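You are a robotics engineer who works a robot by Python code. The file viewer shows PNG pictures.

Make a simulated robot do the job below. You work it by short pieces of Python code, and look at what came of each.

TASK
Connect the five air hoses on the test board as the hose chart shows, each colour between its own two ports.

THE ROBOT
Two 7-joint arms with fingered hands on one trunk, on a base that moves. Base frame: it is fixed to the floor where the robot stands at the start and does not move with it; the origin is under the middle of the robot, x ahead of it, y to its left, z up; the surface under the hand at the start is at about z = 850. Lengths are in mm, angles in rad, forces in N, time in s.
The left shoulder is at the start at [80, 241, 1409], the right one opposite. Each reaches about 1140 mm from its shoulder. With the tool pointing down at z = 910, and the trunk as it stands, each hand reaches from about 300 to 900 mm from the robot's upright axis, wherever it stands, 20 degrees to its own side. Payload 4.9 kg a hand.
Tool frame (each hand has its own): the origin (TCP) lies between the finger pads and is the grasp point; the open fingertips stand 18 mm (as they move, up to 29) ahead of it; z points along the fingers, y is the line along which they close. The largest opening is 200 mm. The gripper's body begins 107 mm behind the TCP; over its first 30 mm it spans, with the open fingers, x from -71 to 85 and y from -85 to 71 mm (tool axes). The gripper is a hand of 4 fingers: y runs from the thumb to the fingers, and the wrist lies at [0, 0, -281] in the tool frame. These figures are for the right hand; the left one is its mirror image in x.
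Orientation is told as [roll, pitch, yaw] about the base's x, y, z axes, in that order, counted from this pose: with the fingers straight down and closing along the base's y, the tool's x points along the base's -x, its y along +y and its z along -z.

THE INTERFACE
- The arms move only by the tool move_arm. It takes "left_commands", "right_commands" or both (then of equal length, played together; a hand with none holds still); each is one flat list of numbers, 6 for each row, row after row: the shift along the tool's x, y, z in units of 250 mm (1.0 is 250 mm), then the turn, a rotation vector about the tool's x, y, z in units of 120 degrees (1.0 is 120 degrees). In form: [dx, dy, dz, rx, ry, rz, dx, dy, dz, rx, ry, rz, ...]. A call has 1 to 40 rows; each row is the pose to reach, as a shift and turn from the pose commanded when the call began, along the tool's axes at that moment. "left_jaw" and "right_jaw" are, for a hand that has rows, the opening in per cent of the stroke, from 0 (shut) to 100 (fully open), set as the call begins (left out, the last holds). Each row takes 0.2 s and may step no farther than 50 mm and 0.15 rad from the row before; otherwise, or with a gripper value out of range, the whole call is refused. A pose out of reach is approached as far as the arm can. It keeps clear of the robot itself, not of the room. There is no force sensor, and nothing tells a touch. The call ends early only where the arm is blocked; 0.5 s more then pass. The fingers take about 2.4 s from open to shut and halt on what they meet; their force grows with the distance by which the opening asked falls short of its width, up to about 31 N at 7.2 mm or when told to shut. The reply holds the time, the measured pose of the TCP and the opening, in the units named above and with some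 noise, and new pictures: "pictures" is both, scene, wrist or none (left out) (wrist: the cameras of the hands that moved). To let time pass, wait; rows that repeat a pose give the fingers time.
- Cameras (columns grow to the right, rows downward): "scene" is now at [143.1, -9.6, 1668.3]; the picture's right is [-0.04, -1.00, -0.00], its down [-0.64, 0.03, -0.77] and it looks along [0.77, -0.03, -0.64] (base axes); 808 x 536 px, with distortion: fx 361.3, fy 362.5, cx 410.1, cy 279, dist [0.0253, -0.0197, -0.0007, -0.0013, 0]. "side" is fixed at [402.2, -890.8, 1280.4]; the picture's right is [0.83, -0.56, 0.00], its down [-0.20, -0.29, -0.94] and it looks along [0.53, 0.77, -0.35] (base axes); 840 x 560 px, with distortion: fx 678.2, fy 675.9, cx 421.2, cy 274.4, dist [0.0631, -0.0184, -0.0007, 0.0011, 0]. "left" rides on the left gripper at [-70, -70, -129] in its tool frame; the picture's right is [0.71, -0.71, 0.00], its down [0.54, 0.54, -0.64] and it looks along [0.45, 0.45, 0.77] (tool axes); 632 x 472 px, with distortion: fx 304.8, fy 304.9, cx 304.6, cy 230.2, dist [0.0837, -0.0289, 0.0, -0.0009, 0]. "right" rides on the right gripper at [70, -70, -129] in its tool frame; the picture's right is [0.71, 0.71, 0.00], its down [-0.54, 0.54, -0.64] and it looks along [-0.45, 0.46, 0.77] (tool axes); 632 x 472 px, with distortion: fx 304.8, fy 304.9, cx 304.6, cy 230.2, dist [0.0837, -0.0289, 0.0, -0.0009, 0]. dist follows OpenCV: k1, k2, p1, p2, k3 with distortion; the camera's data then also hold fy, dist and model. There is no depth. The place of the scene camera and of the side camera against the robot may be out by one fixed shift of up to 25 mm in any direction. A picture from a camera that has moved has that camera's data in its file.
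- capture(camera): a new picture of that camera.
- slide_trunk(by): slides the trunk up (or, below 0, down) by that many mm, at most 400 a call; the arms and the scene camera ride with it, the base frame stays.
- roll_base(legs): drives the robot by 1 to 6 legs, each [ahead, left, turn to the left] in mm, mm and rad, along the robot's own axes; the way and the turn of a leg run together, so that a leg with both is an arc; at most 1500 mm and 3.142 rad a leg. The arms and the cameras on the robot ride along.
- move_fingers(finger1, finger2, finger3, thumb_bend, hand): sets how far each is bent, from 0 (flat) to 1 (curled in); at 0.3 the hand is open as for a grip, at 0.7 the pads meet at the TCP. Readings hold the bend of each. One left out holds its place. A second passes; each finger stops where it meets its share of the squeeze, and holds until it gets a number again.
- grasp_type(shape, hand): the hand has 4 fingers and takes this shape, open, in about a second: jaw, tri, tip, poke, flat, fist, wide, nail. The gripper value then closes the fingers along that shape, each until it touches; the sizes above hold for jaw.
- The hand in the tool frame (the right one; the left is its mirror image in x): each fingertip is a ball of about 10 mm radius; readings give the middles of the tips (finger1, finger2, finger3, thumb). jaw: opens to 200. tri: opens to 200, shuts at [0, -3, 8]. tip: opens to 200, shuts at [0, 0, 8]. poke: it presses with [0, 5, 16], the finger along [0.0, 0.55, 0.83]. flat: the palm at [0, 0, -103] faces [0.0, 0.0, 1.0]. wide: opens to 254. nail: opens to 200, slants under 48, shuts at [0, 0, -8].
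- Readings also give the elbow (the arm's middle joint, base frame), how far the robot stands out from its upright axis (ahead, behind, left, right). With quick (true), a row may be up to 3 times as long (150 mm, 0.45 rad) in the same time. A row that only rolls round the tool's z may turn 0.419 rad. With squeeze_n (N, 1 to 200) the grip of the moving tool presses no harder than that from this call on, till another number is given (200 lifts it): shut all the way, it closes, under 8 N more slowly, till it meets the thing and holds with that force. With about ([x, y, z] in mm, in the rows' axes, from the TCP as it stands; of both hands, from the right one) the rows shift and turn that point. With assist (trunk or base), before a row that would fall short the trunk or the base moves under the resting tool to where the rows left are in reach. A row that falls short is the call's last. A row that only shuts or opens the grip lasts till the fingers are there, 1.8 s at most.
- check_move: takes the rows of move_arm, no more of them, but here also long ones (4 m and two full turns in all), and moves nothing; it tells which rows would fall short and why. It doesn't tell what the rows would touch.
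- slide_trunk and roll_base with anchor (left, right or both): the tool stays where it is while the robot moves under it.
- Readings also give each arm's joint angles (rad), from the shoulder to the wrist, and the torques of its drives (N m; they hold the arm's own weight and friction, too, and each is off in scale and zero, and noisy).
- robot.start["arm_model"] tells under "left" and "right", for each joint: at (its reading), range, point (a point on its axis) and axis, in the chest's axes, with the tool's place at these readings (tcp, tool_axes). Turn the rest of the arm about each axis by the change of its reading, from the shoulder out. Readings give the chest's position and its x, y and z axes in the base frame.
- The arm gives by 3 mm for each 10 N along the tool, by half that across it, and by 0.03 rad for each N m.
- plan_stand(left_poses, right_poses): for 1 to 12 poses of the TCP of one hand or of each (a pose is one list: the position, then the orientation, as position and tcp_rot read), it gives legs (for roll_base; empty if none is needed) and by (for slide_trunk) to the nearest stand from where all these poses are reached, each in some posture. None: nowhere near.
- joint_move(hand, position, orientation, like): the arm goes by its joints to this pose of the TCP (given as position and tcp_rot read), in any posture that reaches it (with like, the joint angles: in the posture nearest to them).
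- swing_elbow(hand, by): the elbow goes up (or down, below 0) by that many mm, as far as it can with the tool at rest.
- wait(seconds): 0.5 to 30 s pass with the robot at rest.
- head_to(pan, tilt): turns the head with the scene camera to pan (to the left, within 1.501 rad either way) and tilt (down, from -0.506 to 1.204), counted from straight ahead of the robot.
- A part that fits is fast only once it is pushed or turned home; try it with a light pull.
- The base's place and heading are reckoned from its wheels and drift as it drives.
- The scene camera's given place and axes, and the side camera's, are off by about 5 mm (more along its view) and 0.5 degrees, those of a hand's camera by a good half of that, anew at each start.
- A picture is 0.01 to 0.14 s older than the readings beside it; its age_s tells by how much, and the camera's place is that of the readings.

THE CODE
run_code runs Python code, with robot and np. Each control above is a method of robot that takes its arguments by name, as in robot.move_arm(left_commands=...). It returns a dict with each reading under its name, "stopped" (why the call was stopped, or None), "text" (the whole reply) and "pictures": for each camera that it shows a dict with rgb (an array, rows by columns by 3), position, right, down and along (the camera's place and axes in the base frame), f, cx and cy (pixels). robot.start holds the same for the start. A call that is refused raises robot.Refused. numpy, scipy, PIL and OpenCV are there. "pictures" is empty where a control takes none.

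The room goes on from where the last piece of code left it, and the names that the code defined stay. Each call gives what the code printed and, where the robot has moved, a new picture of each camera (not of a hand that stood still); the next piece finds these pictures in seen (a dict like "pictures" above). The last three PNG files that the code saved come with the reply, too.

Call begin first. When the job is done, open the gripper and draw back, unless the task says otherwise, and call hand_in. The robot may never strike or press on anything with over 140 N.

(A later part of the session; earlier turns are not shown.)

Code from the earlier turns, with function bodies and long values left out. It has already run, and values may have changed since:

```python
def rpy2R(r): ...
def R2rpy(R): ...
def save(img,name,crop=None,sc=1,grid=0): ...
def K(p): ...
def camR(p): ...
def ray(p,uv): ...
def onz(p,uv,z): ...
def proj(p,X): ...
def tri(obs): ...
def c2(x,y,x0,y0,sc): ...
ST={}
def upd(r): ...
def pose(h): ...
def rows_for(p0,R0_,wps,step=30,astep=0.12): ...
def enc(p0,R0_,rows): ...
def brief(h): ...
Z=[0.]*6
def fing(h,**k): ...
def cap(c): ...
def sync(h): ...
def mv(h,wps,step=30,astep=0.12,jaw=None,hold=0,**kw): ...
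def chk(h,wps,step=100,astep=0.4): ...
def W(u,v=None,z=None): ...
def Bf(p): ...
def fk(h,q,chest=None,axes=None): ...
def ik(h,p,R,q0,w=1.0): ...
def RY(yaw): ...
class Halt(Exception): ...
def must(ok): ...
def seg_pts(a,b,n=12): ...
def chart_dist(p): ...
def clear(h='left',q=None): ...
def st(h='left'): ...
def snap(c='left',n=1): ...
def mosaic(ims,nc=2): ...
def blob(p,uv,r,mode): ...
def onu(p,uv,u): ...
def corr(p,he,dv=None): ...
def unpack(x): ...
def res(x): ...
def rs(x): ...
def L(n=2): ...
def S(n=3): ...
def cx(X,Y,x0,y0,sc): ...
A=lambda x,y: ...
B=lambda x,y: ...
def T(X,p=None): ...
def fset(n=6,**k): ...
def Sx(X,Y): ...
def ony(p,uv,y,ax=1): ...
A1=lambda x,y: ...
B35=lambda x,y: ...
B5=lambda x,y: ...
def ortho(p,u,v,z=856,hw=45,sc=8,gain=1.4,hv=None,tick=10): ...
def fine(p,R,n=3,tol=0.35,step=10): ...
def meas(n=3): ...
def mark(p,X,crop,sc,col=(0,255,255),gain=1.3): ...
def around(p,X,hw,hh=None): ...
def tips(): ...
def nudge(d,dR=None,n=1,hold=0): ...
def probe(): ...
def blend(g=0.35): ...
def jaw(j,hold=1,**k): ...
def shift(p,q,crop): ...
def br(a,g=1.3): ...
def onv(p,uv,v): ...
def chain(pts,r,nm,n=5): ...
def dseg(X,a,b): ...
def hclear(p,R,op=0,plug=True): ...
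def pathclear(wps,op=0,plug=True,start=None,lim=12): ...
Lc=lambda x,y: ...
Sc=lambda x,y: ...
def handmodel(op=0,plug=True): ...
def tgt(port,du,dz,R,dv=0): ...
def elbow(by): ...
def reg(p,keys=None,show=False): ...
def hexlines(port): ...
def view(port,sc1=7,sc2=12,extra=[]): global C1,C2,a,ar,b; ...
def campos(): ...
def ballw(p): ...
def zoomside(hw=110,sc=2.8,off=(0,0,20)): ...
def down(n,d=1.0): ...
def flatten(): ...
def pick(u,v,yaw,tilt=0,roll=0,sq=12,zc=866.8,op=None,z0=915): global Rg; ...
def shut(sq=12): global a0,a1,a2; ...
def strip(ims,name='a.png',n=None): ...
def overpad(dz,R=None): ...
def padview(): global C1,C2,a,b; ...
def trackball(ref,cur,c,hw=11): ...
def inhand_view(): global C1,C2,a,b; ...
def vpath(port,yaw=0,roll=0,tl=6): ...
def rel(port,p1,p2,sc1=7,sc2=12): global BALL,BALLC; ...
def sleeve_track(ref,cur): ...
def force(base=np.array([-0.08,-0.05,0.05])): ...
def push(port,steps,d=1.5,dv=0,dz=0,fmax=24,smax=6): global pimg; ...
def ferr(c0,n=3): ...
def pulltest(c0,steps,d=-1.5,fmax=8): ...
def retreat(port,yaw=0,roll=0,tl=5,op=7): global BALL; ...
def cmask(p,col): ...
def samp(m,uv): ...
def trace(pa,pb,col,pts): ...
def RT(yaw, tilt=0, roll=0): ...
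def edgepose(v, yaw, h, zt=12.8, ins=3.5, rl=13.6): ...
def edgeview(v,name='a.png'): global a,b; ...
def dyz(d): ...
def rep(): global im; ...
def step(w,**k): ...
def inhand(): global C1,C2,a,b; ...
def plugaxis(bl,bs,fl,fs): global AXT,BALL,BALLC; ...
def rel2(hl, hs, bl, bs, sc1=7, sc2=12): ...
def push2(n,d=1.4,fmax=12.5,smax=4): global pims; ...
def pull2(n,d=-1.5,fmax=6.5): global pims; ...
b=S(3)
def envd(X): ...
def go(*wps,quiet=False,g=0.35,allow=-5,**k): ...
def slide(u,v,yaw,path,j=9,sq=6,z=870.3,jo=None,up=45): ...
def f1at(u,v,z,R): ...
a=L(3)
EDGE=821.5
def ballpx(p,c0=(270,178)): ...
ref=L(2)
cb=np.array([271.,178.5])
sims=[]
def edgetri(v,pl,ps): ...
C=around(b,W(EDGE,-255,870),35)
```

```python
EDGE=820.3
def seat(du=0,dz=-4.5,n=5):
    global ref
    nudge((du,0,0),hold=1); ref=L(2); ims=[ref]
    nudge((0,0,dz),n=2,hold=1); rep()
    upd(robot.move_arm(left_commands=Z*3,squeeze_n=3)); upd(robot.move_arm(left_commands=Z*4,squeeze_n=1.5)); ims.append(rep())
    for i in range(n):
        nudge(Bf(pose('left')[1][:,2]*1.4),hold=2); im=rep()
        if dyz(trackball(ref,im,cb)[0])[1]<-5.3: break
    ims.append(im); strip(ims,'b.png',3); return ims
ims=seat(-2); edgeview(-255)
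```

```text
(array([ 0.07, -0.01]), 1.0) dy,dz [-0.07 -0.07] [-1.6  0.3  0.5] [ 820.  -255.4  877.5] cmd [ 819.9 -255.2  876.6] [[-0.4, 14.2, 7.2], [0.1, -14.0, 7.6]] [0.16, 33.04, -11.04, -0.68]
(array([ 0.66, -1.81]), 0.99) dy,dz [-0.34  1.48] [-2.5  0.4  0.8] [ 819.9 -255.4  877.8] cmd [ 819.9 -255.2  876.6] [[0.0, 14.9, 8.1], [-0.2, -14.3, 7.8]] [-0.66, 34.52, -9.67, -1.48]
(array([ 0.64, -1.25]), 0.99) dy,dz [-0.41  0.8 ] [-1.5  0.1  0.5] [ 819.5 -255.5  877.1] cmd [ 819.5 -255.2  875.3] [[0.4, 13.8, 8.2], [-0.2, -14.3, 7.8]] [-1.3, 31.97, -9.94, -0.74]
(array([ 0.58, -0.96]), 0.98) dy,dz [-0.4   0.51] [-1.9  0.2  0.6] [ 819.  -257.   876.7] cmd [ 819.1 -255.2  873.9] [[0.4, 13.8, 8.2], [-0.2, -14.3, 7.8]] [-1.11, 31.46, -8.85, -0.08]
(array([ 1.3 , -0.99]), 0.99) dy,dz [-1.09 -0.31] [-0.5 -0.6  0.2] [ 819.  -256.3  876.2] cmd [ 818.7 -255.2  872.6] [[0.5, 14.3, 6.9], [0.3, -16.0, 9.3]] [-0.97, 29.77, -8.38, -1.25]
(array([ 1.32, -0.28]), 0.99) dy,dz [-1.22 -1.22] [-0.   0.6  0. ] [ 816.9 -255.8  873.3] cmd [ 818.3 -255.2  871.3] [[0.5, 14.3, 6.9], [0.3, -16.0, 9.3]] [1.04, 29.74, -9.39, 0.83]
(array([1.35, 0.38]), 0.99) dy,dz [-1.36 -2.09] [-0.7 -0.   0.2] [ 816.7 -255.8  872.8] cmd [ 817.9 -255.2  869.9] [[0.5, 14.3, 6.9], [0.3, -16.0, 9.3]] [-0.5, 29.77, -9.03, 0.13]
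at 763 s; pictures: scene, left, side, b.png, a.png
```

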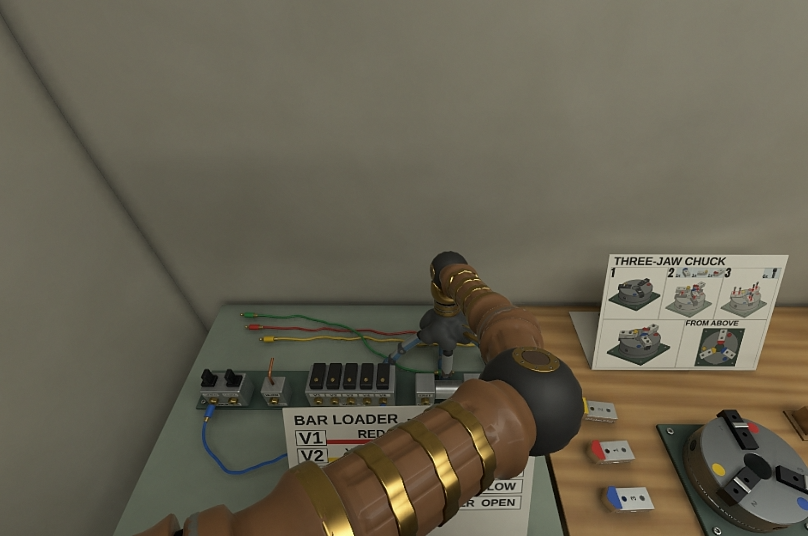

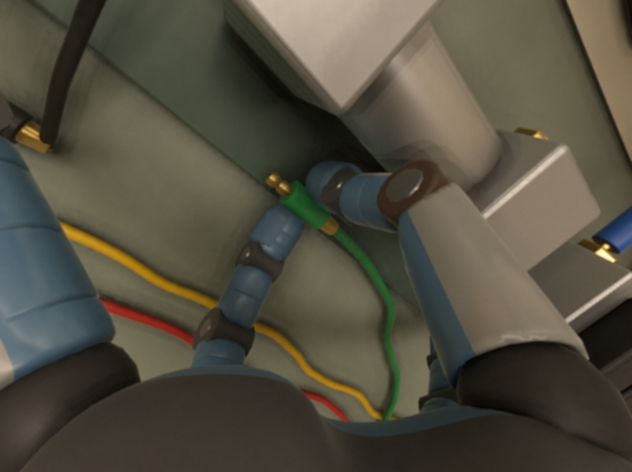

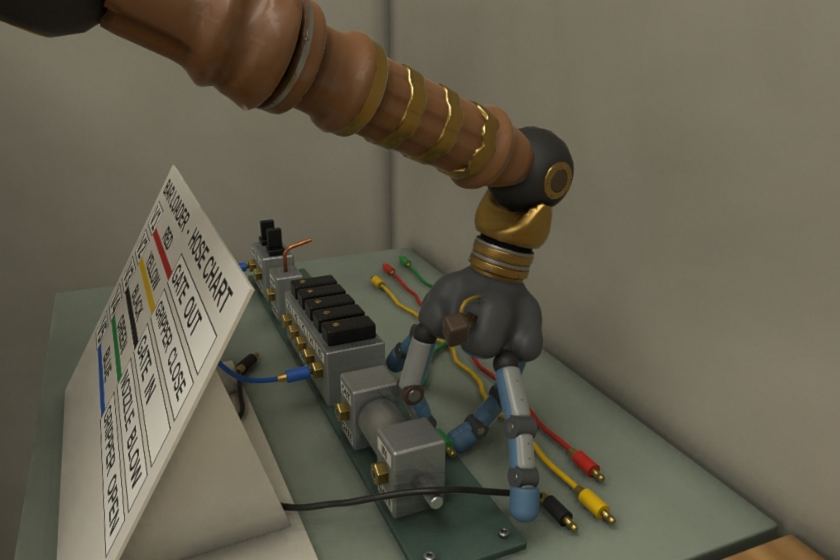

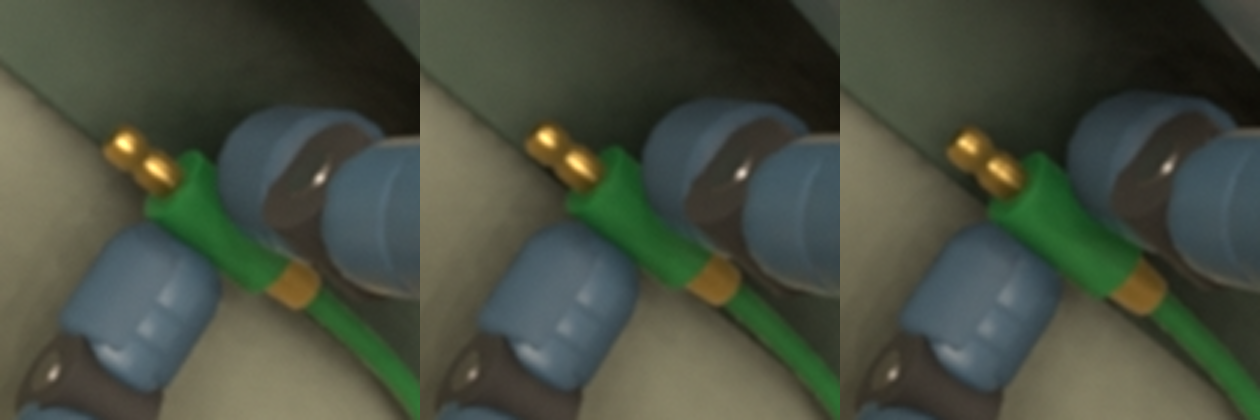

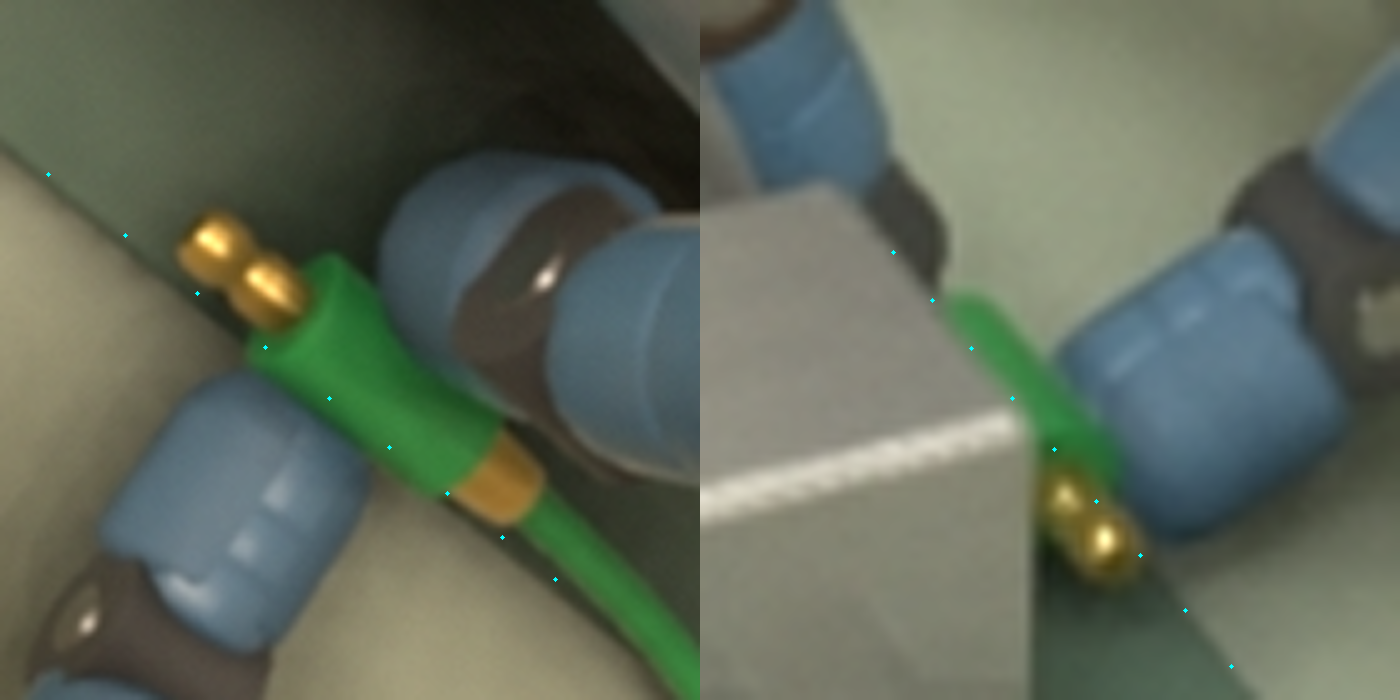

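```python
cf=cx(487,477,230,130,5)
def both(im): 
    d1=dyz(trackball(ref,im,cb)[0]); d2=np.linalg.solve([[-1.24,-0.12],[0.95,-1.15]],trackball(ref,im,cf,8)[0]).round(2); return d1,d2
for i in range(3):
    nudge(Bf(pose('left')[1][:,2]*1.3)+[0.3,0,0],hold=2); im=rep(); print(both(im))
edgeview(-255)
```

```text
(array([1.54, 0.97]), 0.99) dy,dz [-1.64 -3.05] [-0.8  0.1  0.2] [ 817.4 -256.1  872.2] cmd [ 817.8 -255.2  868.7] [[0.5, 14.3, 6.9], [-0.5, -17.4, 9.5]] [-1.06, 29.69, -8.06, -0.67]
(array([-1.64, -3.05]), array([-1.35, -3.45]))
(array([1.45, 1.19]), 0.98) dy,dz [-1.59 -3.22] [-0.1  0.   0. ] [ 817.6 -256.   872.1] cmd [ 817.7 -255.2  867.4] [[0.5, 14.3, 6.9], [-0.5, -17.4, 9.5]] [-2.02, 29.49, -8.03, -0.16]
(array([-1.59, -3.22]), array([-1.28, -3.65]))
(array([1.34, 1.59]), 0.99) dy,dz [-1.54 -3.59] [ 0.5 -0.  -0.2] [ 817.9 -256.1  871.8] cmd [ 817.6 -255.2  866.2] [[0.5, 14.3, 6.9], [-0.5, -17.4, 9.5]] [-0.37, 28.54, -7.52, -0.89]
(array([-1.54, -3.59]), array([-1.04, -3.98]))
at 766 s; pictures: scene, side, a.png
```

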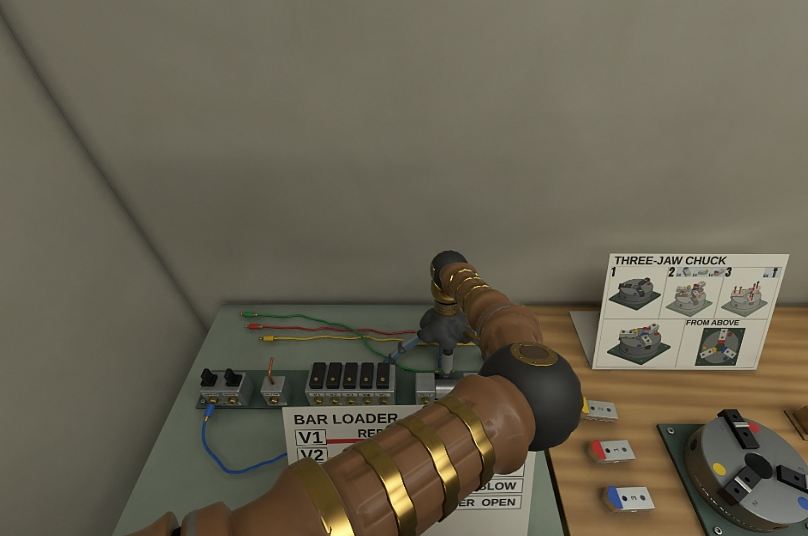

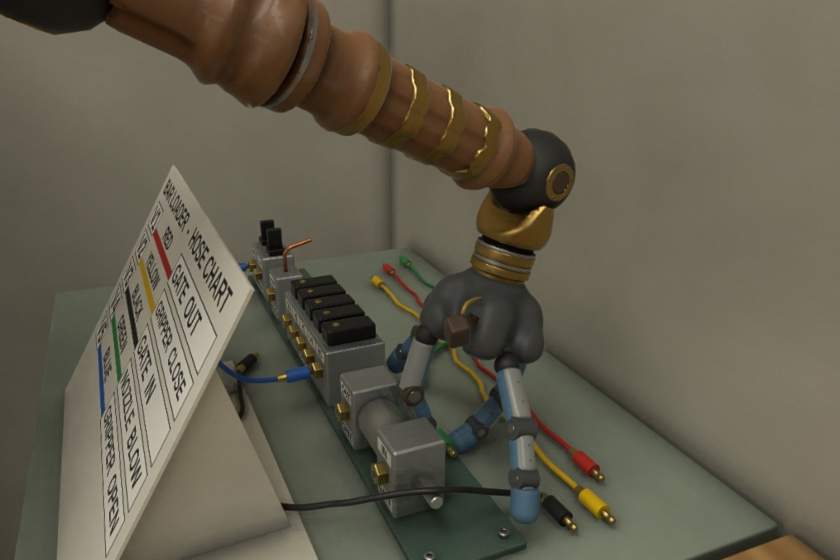

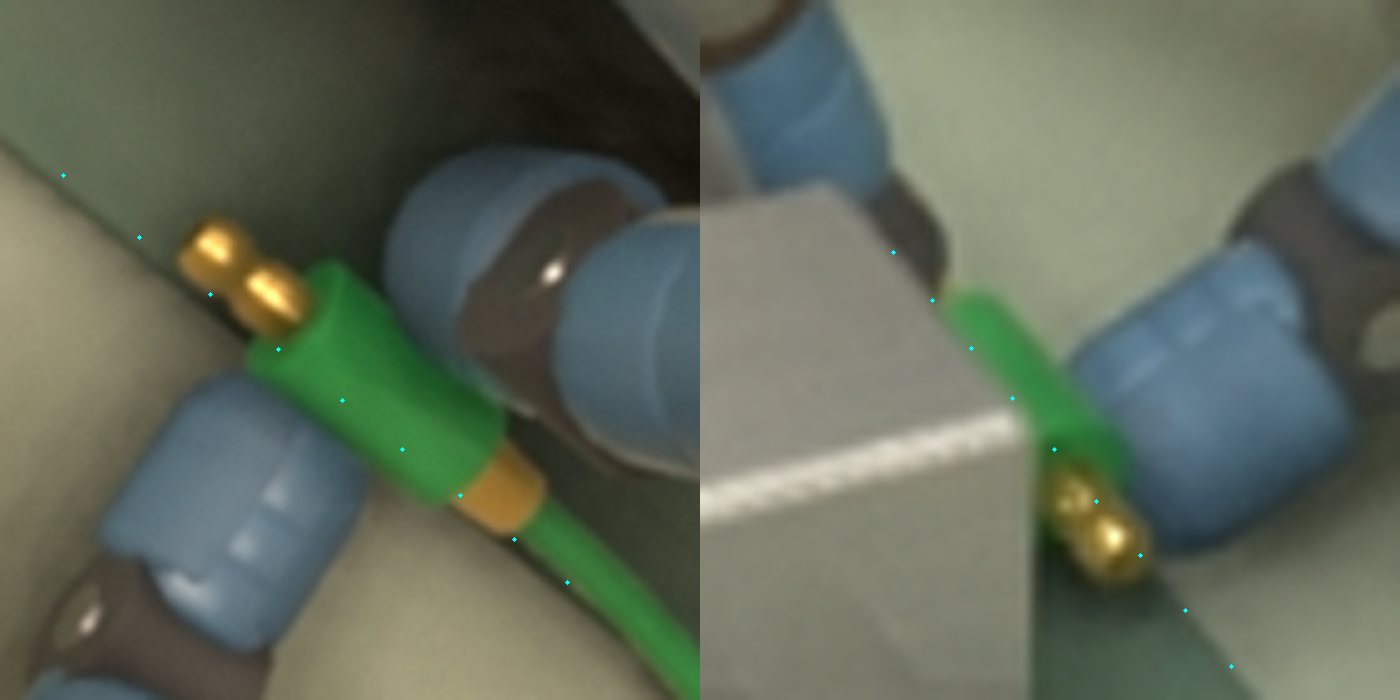

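```python
def firm():
    nudge((0,0,2.5),hold=1); jaw(0,3,squeeze_n=20); im=L(1); print(both(im))
    nudge((0,0,5),hold=1); nudge((8,0,30),n=4,hold=1); blend(0.5); print(both(L(1)))
    flatten(); print(both(L(2)))
firm()
sims=[]
for w in [((830,-290,1000),RT(-90,0,5)),((790,-340,1060),RT(-75,0,0))]: step(w)
upd(robot.slide_trunk(by=60)); sync('left'); st(); print(ST['chest position'])
```

```text
w 11.1 [0.17, 0.69, 0.17, 0.68] [[-129.4, 0.2, -1.1], [-0.3, 14.4, 7.3], [129.2, 0.4, -2.0], [0.1, -13.7, 6.9]]
(array([ 0.34, -4.82]), array([ 0.63, -4.94]))
(array([ 0.66, -4.05]), array([ 0.37, -5.04]))
[0.0, 0.69, 0.01, 0.68] [[-140.2, 0.8, -10.1], [-0.4, 13.0, 6.5], [139.4, -0.3, -9.8], [0.1, -13.7, 6.9]]
(array([ 0.58, -4.18]), array([ 0.35, -5.03]))
(array([-1.09,  4.  ]), 0.93) [-0.4  0.3  0. ] {'fore': 169, 'upper': 251, 'wrist': 188, 'palm': 150, 'cam': 127}
(array([-1.62,  4.61]), 0.95) [-0.6  0.2 -0. ] {'fore': 168, 'upper': 257, 'wrist': 160, 'palm': 113, 'cam': 120}
uvz [ 788.3 -340.7 1119.5] rpy [ -0.3  -0.1 -75.3] q [-1.47  1.31  1.53  1.63 -1.31 -1.63  0.1 ] elb [ 374. -357. 1388.] {'fore': 228, 'upper': 299, 'wrist': 197, 'palm': 143, 'cam': 158} t 782.1
[176.1, -214.5, 1503.8]
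at 782 s; pictures: scene, right, left, side
```

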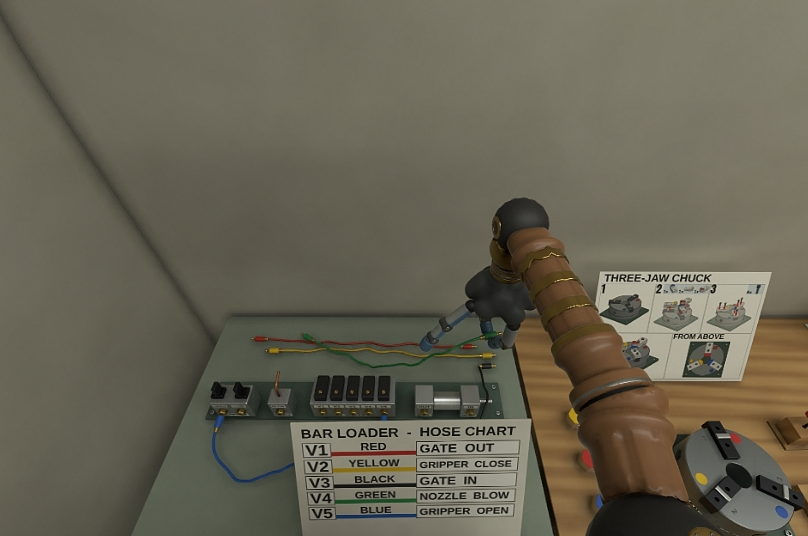

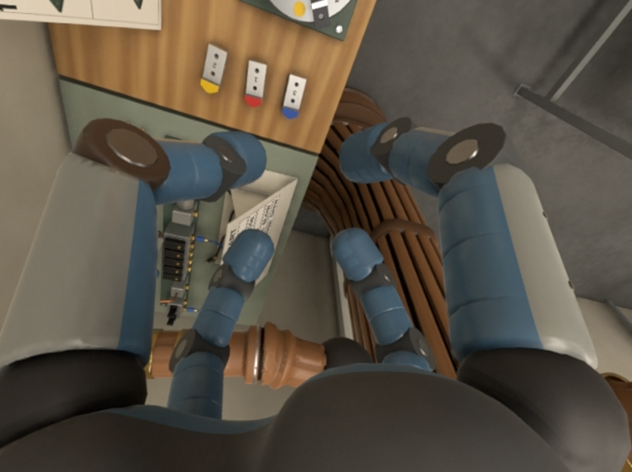

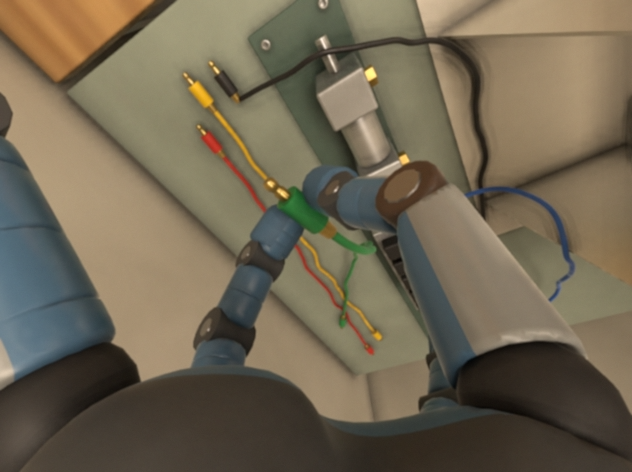

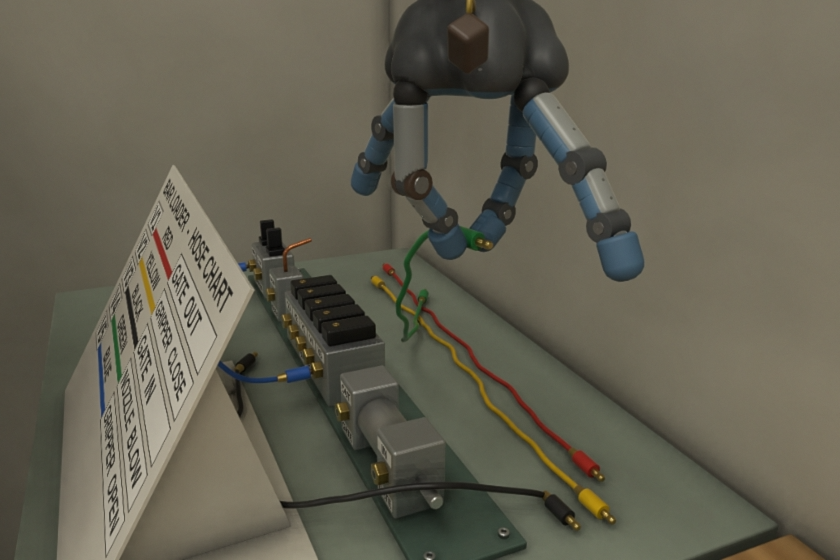

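```python
elbow(100)
sims=[]
def step(w,crop=(140,0,620,480),**k):
    go(w,quiet=True,**{**dict(step=18,astep=0.08),**k}); s=S(1); l=L(1); sims.append(br(s['rgb'][crop[1]:crop[3],crop[0]:crop[2]],1.4)); print(both(l),force(),clear(),Bf(ST['left_elbow']).round())
for w in [((820,-230,1260),RT(-80,0,0)),((845,-100,1370),RT(-88,0,0)),((855,-20,1440),RT(-90,0,0))]: step(w)
save(mosaic(sims,3),'a.png'); st()
```

```text
uvz [ 788.2 -340.5 1119.9] rpy [ -0.3  -0.1 -75.3] q [-1.47  1.31  1.53  1.63 -1.31 -1.63  0.1 ] elb [ 374. -357. 1388.] {'fore': 228, 'upper': 299, 'wrist': 197, 'palm': 143, 'cam': 158} t 783.2
(array([ 0.9 , -4.14]), array([ 0.41, -5.23])) [ 0.2  0.9 -0. ] {'fore': 307, 'upper': 303, 'wrist': 326, 'palm': 266, 'cam': 283} [ 436. -353. 1441.]
(array([ 1.32, -4.01]), array([ 0.18, -5.07])) [-0.2  0.  -0. ] {'fore': 420, 'upper': 404, 'wrist': 433, 'palm': 371, 'cam': 388} [ 501. -323. 1577.]
(array([ 1.45, -4.05]), array([ 0.08, -5.03])) [0.1 0.1 0. ] {'fore': 477, 'upper': 429, 'wrist': 499, 'palm': 436, 'cam': 456} [ 536. -277. 1640.]
uvz [ 855.1  -20.5 1442.1] rpy [  0.    0.2 -89.7] q [-1.04  1.86  1.33  1.77 -1.91 -1.74 -0.79] elb [ 536. -277. 1640.] {'fore': 477, 'upper': 429, 'wrist': 499, 'palm': 436, 'cam': 456} t 791.8
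at 792 s; pictures: scene, left, side, a.png
```

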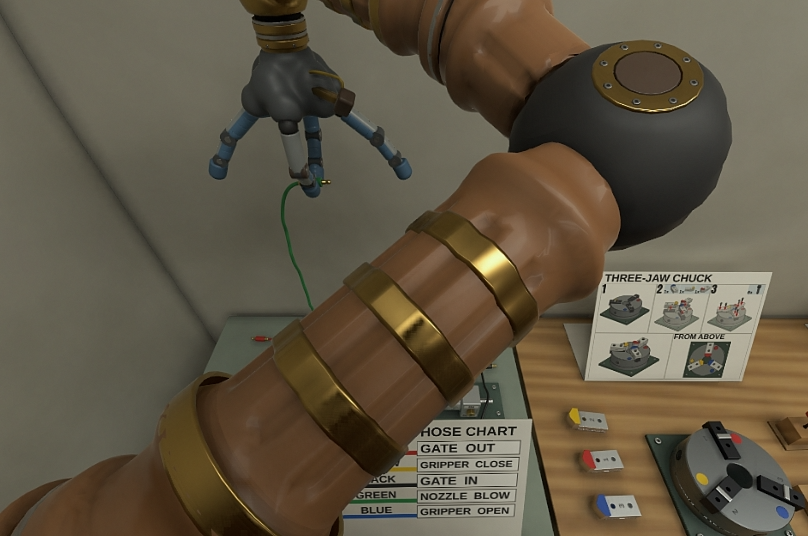

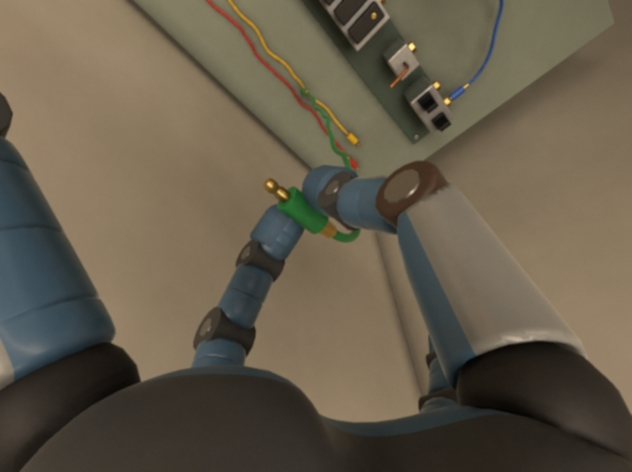

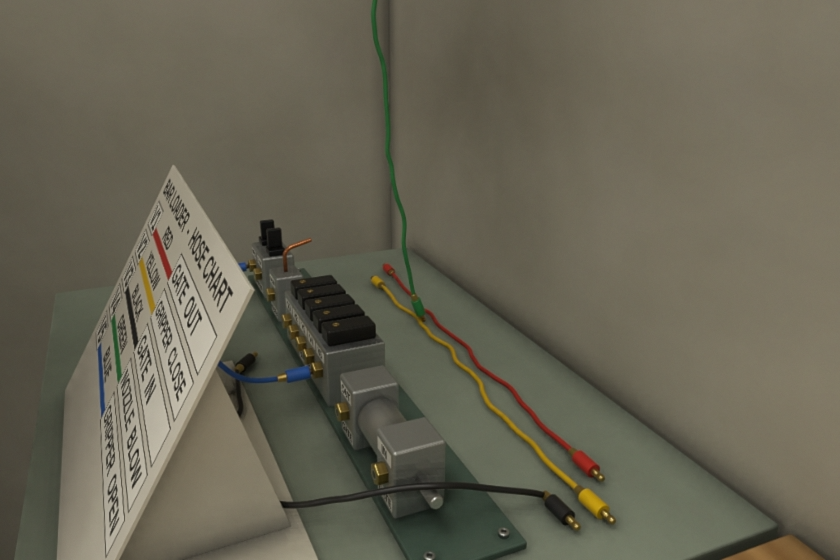

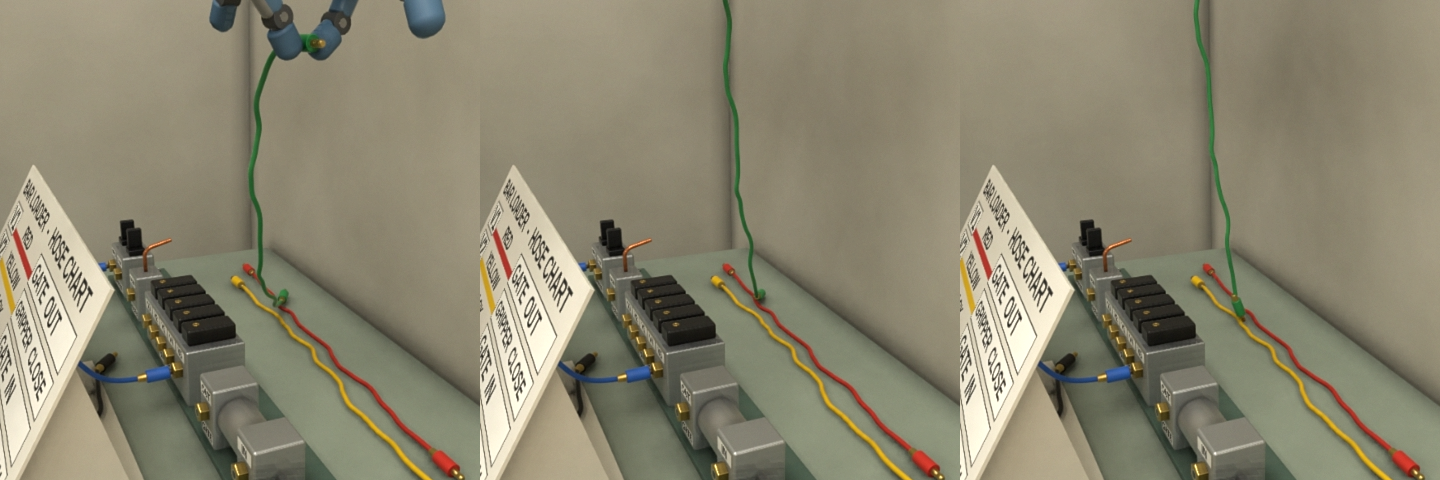

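```python
a=L(2);b=S(2)
X,e=tri([(a,(304,92)),(b,(422,319))]); print(Bf(X).round(),e)
save(np.hstack([mark(a,[X],(270,60,350,140),6,gain=1.6),mark(b,[X],(380,270,460,350),6,gain=1.6)]),'a.png')
```

```text
[930.  57. 849.] [1.9, 1.9]
at 794 s; pictures: a.png
```

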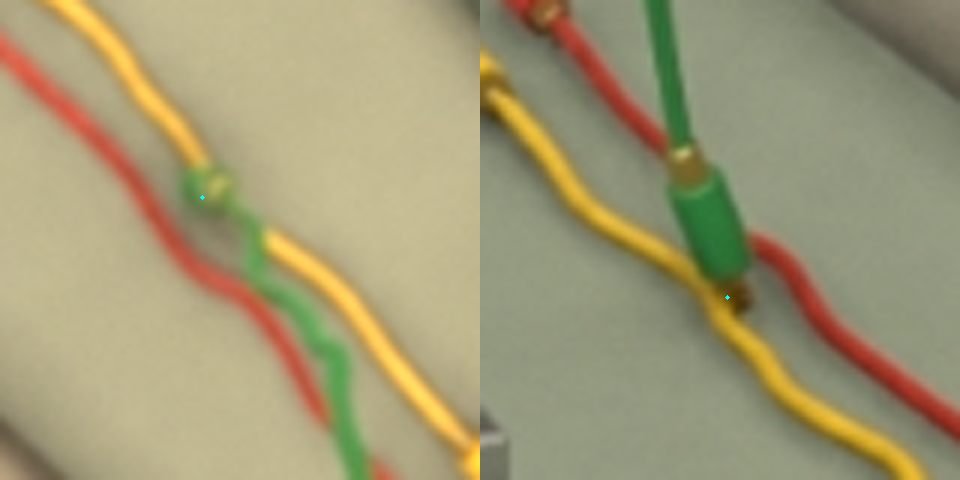

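```python
go(((870,20,1475),RT(-90,0,0)),step=8); upd(robot.wait(seconds=3))
a=L(2);b=S(2)
save(np.hstack([mark(a,[],(270,30,390,150),5,gain=1.6),mark(b,[],(330,230,450,350),5,gain=1.6)]),'a.png')
```

```text
uvz [ 870.2   20.2 1475. ] rpy [  0.3   0.2 -90.1] q [-0.95  1.92  1.32  1.7  -1.95 -1.75 -0.83] elb [ 565. -248. 1668.] {'fore': 500, 'upper': 434, 'wrist': 537, 'palm': 474, 'cam': 493} t 795.6
at 799 s; pictures: scene, left, side, a.png
```

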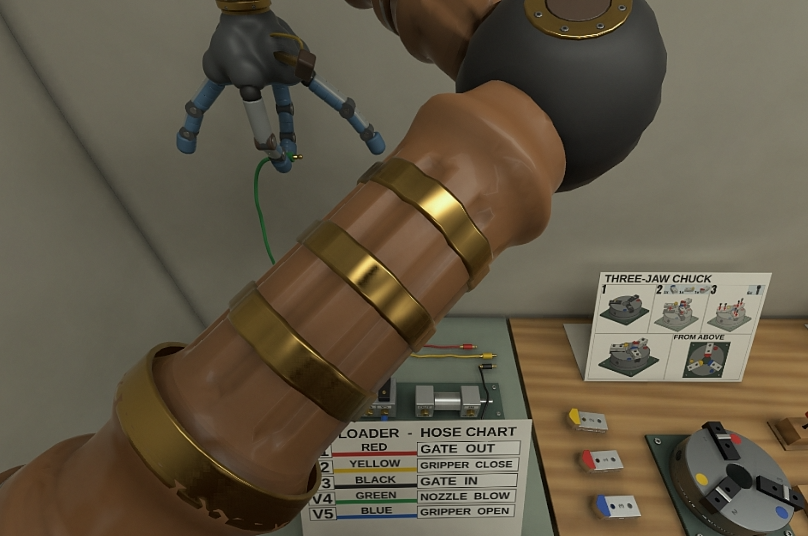

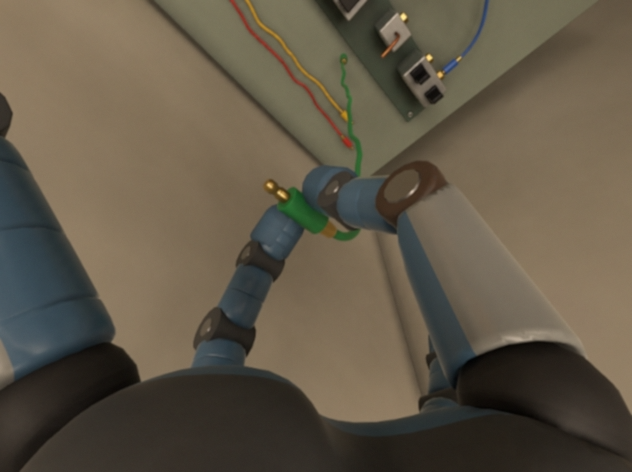

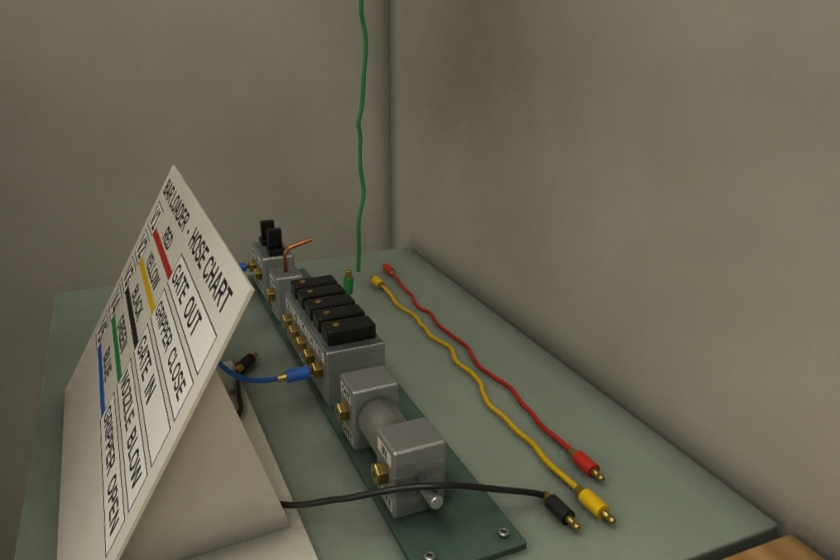

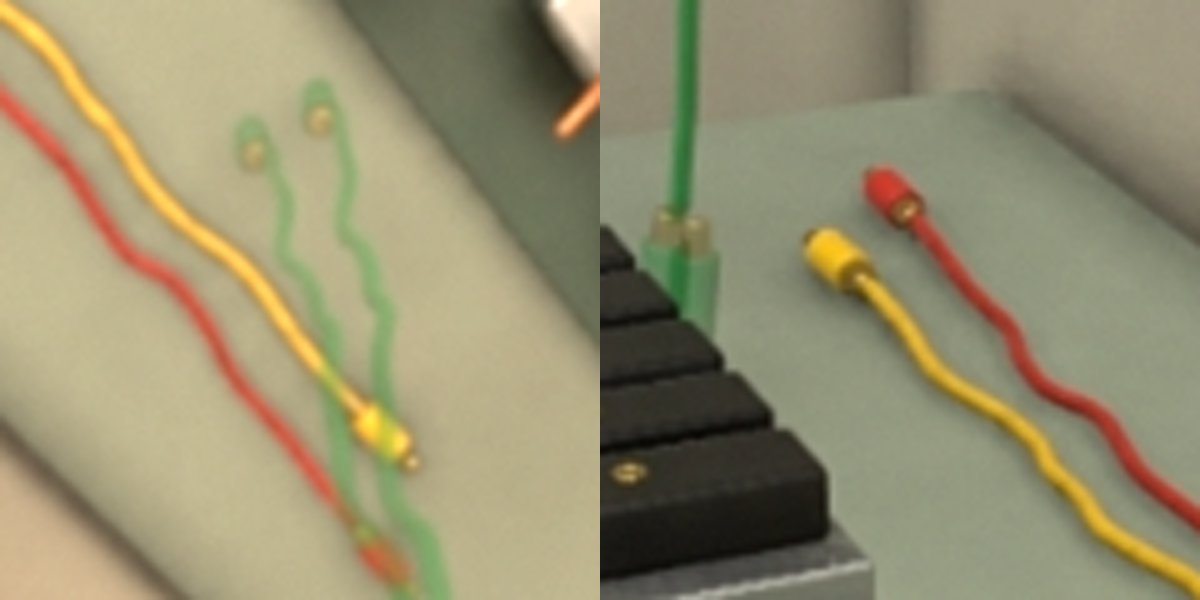

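```python
upd(robot.wait(seconds=20))
ims=[]
for i in range(4):
    s=S(1); ims.append(mark(s,[W(870,80,880),W(870,80,850)],(320,230,440,350),3,gain=1.6)); upd(robot.wait(seconds=0.5))
save(np.hstack(ims),'a.png')
```

```text
at 825 s; pictures: scene, side, a.png
```

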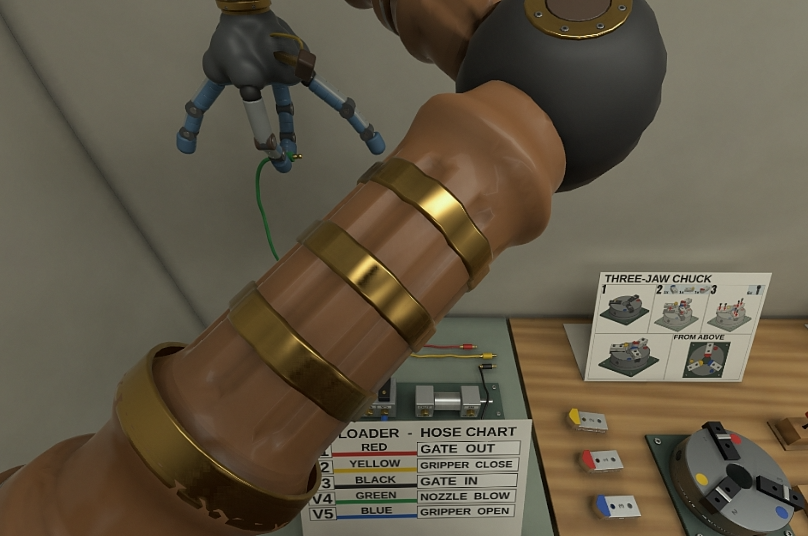

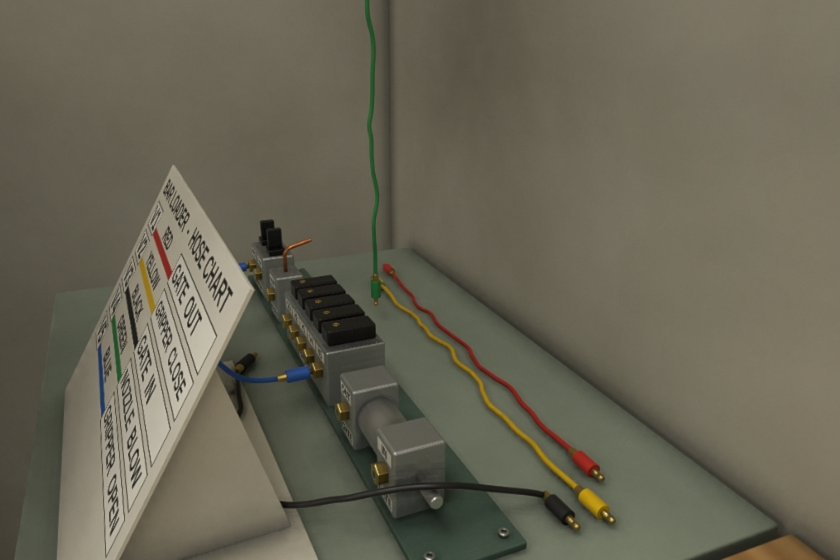

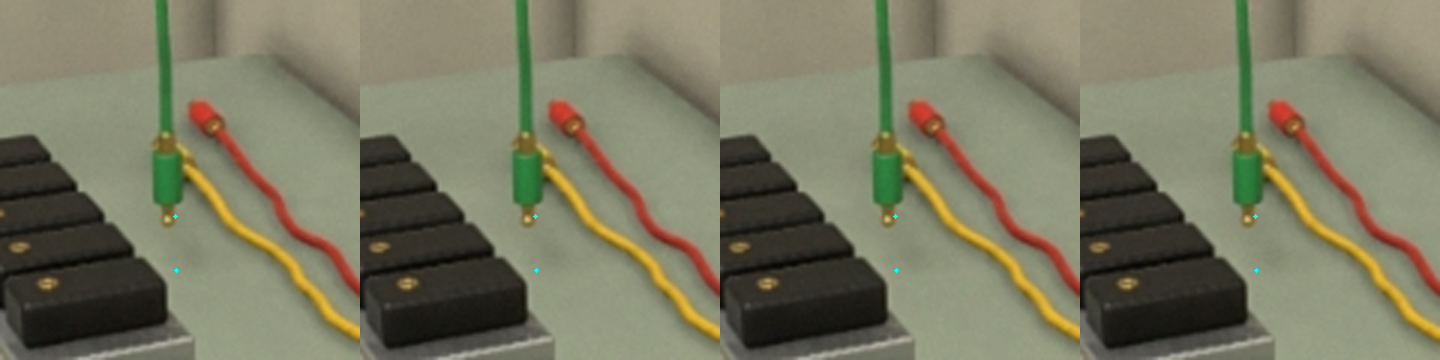

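```python
sims=[]
go(((877,40,1470),RT(-90,0,0)),step=3,quiet=True); upd(robot.wait(seconds=3))
for w in [((877,35,1445),RT(-90,0,0)),((876,-20,1420),RT(-90,0,0)),((874,-100,1350),RT(-90,0,0)),((870,-170,1250),RT(-90,0,0)),((865,-215,1150),RT(-90,0,0))]: step(w,crop=(200,100,560,460),step=8)
save(mosaic(sims,3),'a.png'); st()
```

```text
(array([ 1.17, -6.47]), array([-0.35, -5.07])) [-0.2  0.1 -0. ] {'fore': 480, 'upper': 426, 'wrist': 513, 'palm': 451, 'cam': 468} [ 579. -244. 1650.]
(array([ 1.2 , -6.32]), array([-0.32, -5.12])) [-0.2  0.1 -0. ] {'fore': 464, 'upper': 422, 'wrist': 491, 'palm': 429, 'cam': 446} [ 553. -270. 1630.]
(array([ 1.37, -5.88]), array([-0.2 , -5.19])) [0.4 0.4 0. ] {'fore': 425, 'upper': 407, 'wrist': 430, 'palm': 369, 'cam': 381} [ 517. -307. 1587.]
(array([ 1.34, -5.96]), array([-0.11, -5.27])) [ 0.1  0.1 -0. ] {'fore': 361, 'upper': 365, 'wrist': 347, 'palm': 289, 'cam': 293} [ 489. -332. 1526.]
(array([ 0.72, -6.57]), array([-0.18, -5.13])) [ 0.1  0.4 -0. ] {'fore': 287, 'upper': 319, 'wrist': 272, 'palm': 220, 'cam': 213} [ 470. -343. 1473.]
uvz [ 864.4 -215.1 1149.5] rpy [  0.1  -0.2 -89.9] q [-1.25  1.5   1.67  1.66 -1.49 -1.48 -0.43] elb [ 470. -343. 1473.] {'fore': 287, 'upper': 319, 'wrist': 272, 'palm': 220, 'cam': 213} t 845.5
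at 846 s; pictures: scene, left, side, a.png
```

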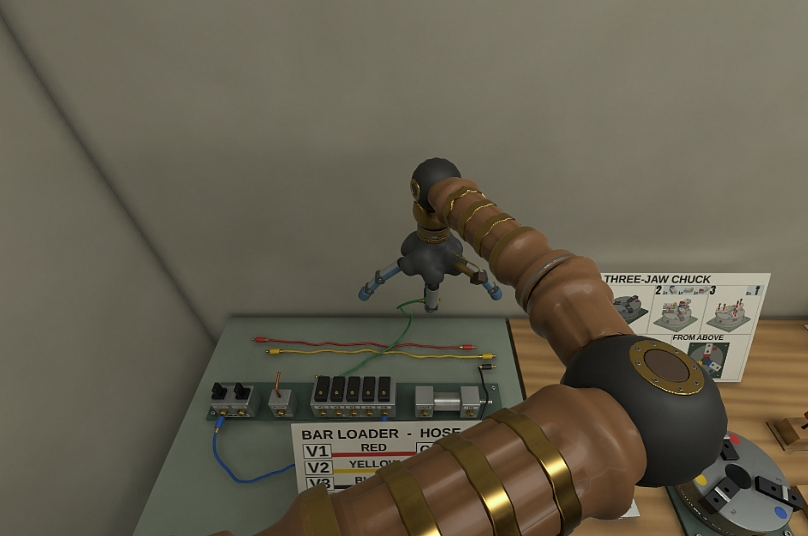

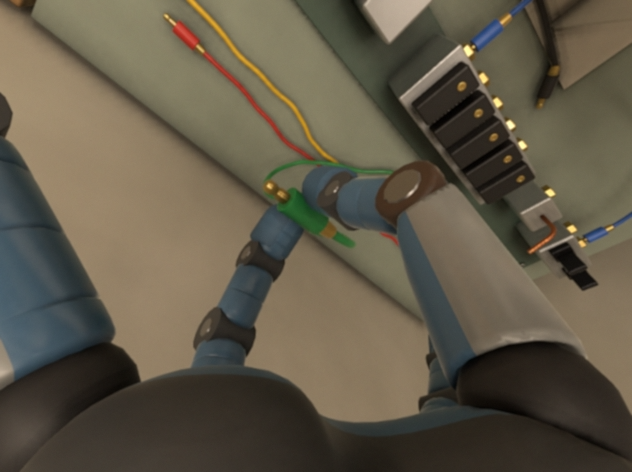

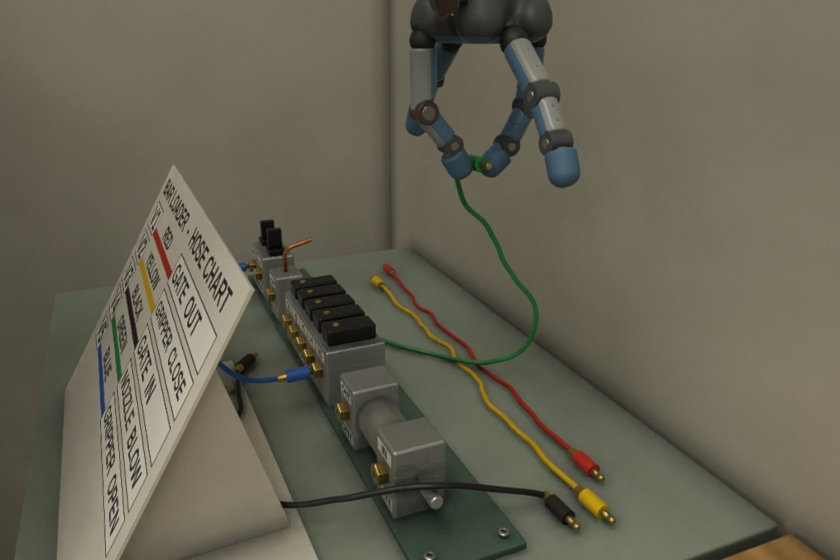

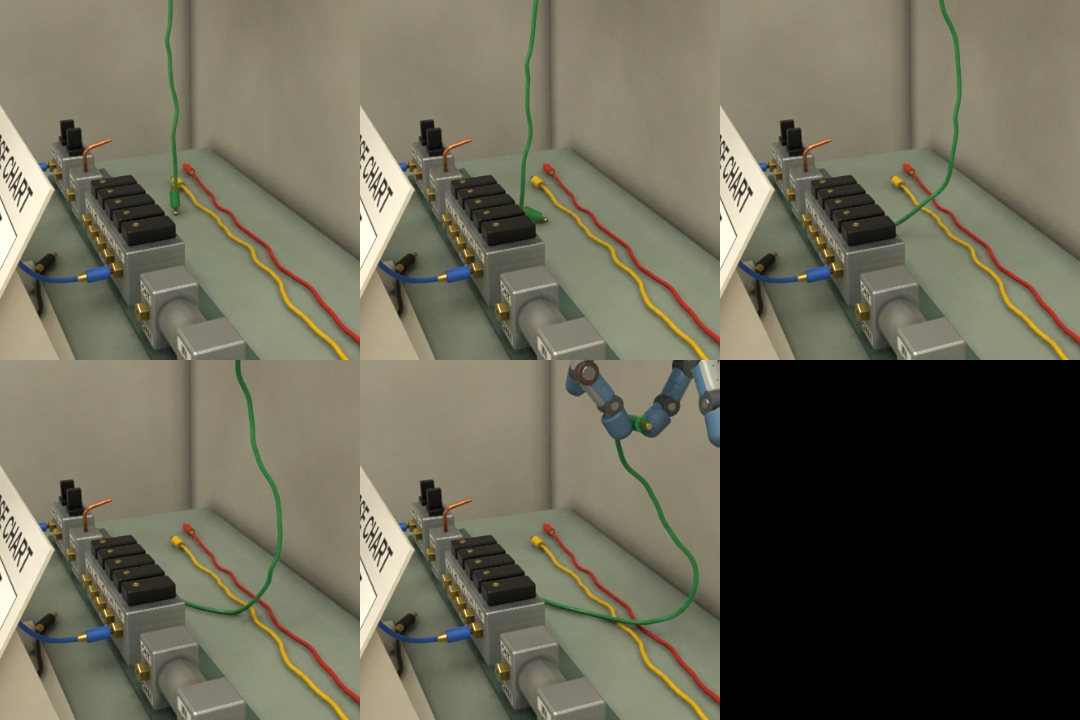

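```python
sims=[]
for w in [((880,-150,1330),RT(-90,0,0)),((880,-40,1430),RT(-90,0,0)),((880,20,1480),RT(-90,0,0))]: step(w,crop=(200,100,560,460),step=10)
step(((876,210,1480),RT(-90,0,0)),crop=(200,100,560,460),step=5); upd(robot.wait(seconds=20))
s=S(1); sims.append(br(s['rgb'][100:460,200:560],1.4))
save(mosaic(sims,3),'a.png'); st(); a=L(1)
```

```text
(array([ 1.38, -6.09]), array([-0.11, -5.27])) [-0.2  0.4 -0. ] {'fore': 412, 'upper': 400, 'wrist': 416, 'palm': 357, 'cam': 366} [ 503. -322. 1572.]
(array([ 1.33, -6.75]), array([-0.31, -5.09])) [-0.5  0.4 -0. ] {'fore': 466, 'upper': 427, 'wrist': 503, 'palm': 441, 'cam': 457} [ 548. -275. 1631.]
(array([ 1.2 , -7.04]), array([-0.36, -5.11])) [-0.4  0.1 -0. ] {'fore': 495, 'upper': 432, 'wrist': 545, 'palm': 482, 'cam': 502} [ 571. -242. 1663.]
(array([ 1.17, -7.58]), array([-0.41, -5.05])) [-0.3  0.2 -0. ] {'fore': 513, 'upper': 427, 'wrist': 570, 'palm': 509, 'cam': 511} [ 652. -129. 1683.]
uvz [ 876.7  209.3 1480.4] rpy [ -0.1  -0.2 -90. ] q [-0.6   1.95  1.38  1.62 -1.96 -1.73 -1.09] elb [ 652. -129. 1683.] {'fore': 513, 'upper': 427, 'wrist': 570, 'palm': 508, 'cam': 511} t 885.4
at 885 s; pictures: scene, left, side, a.png
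```

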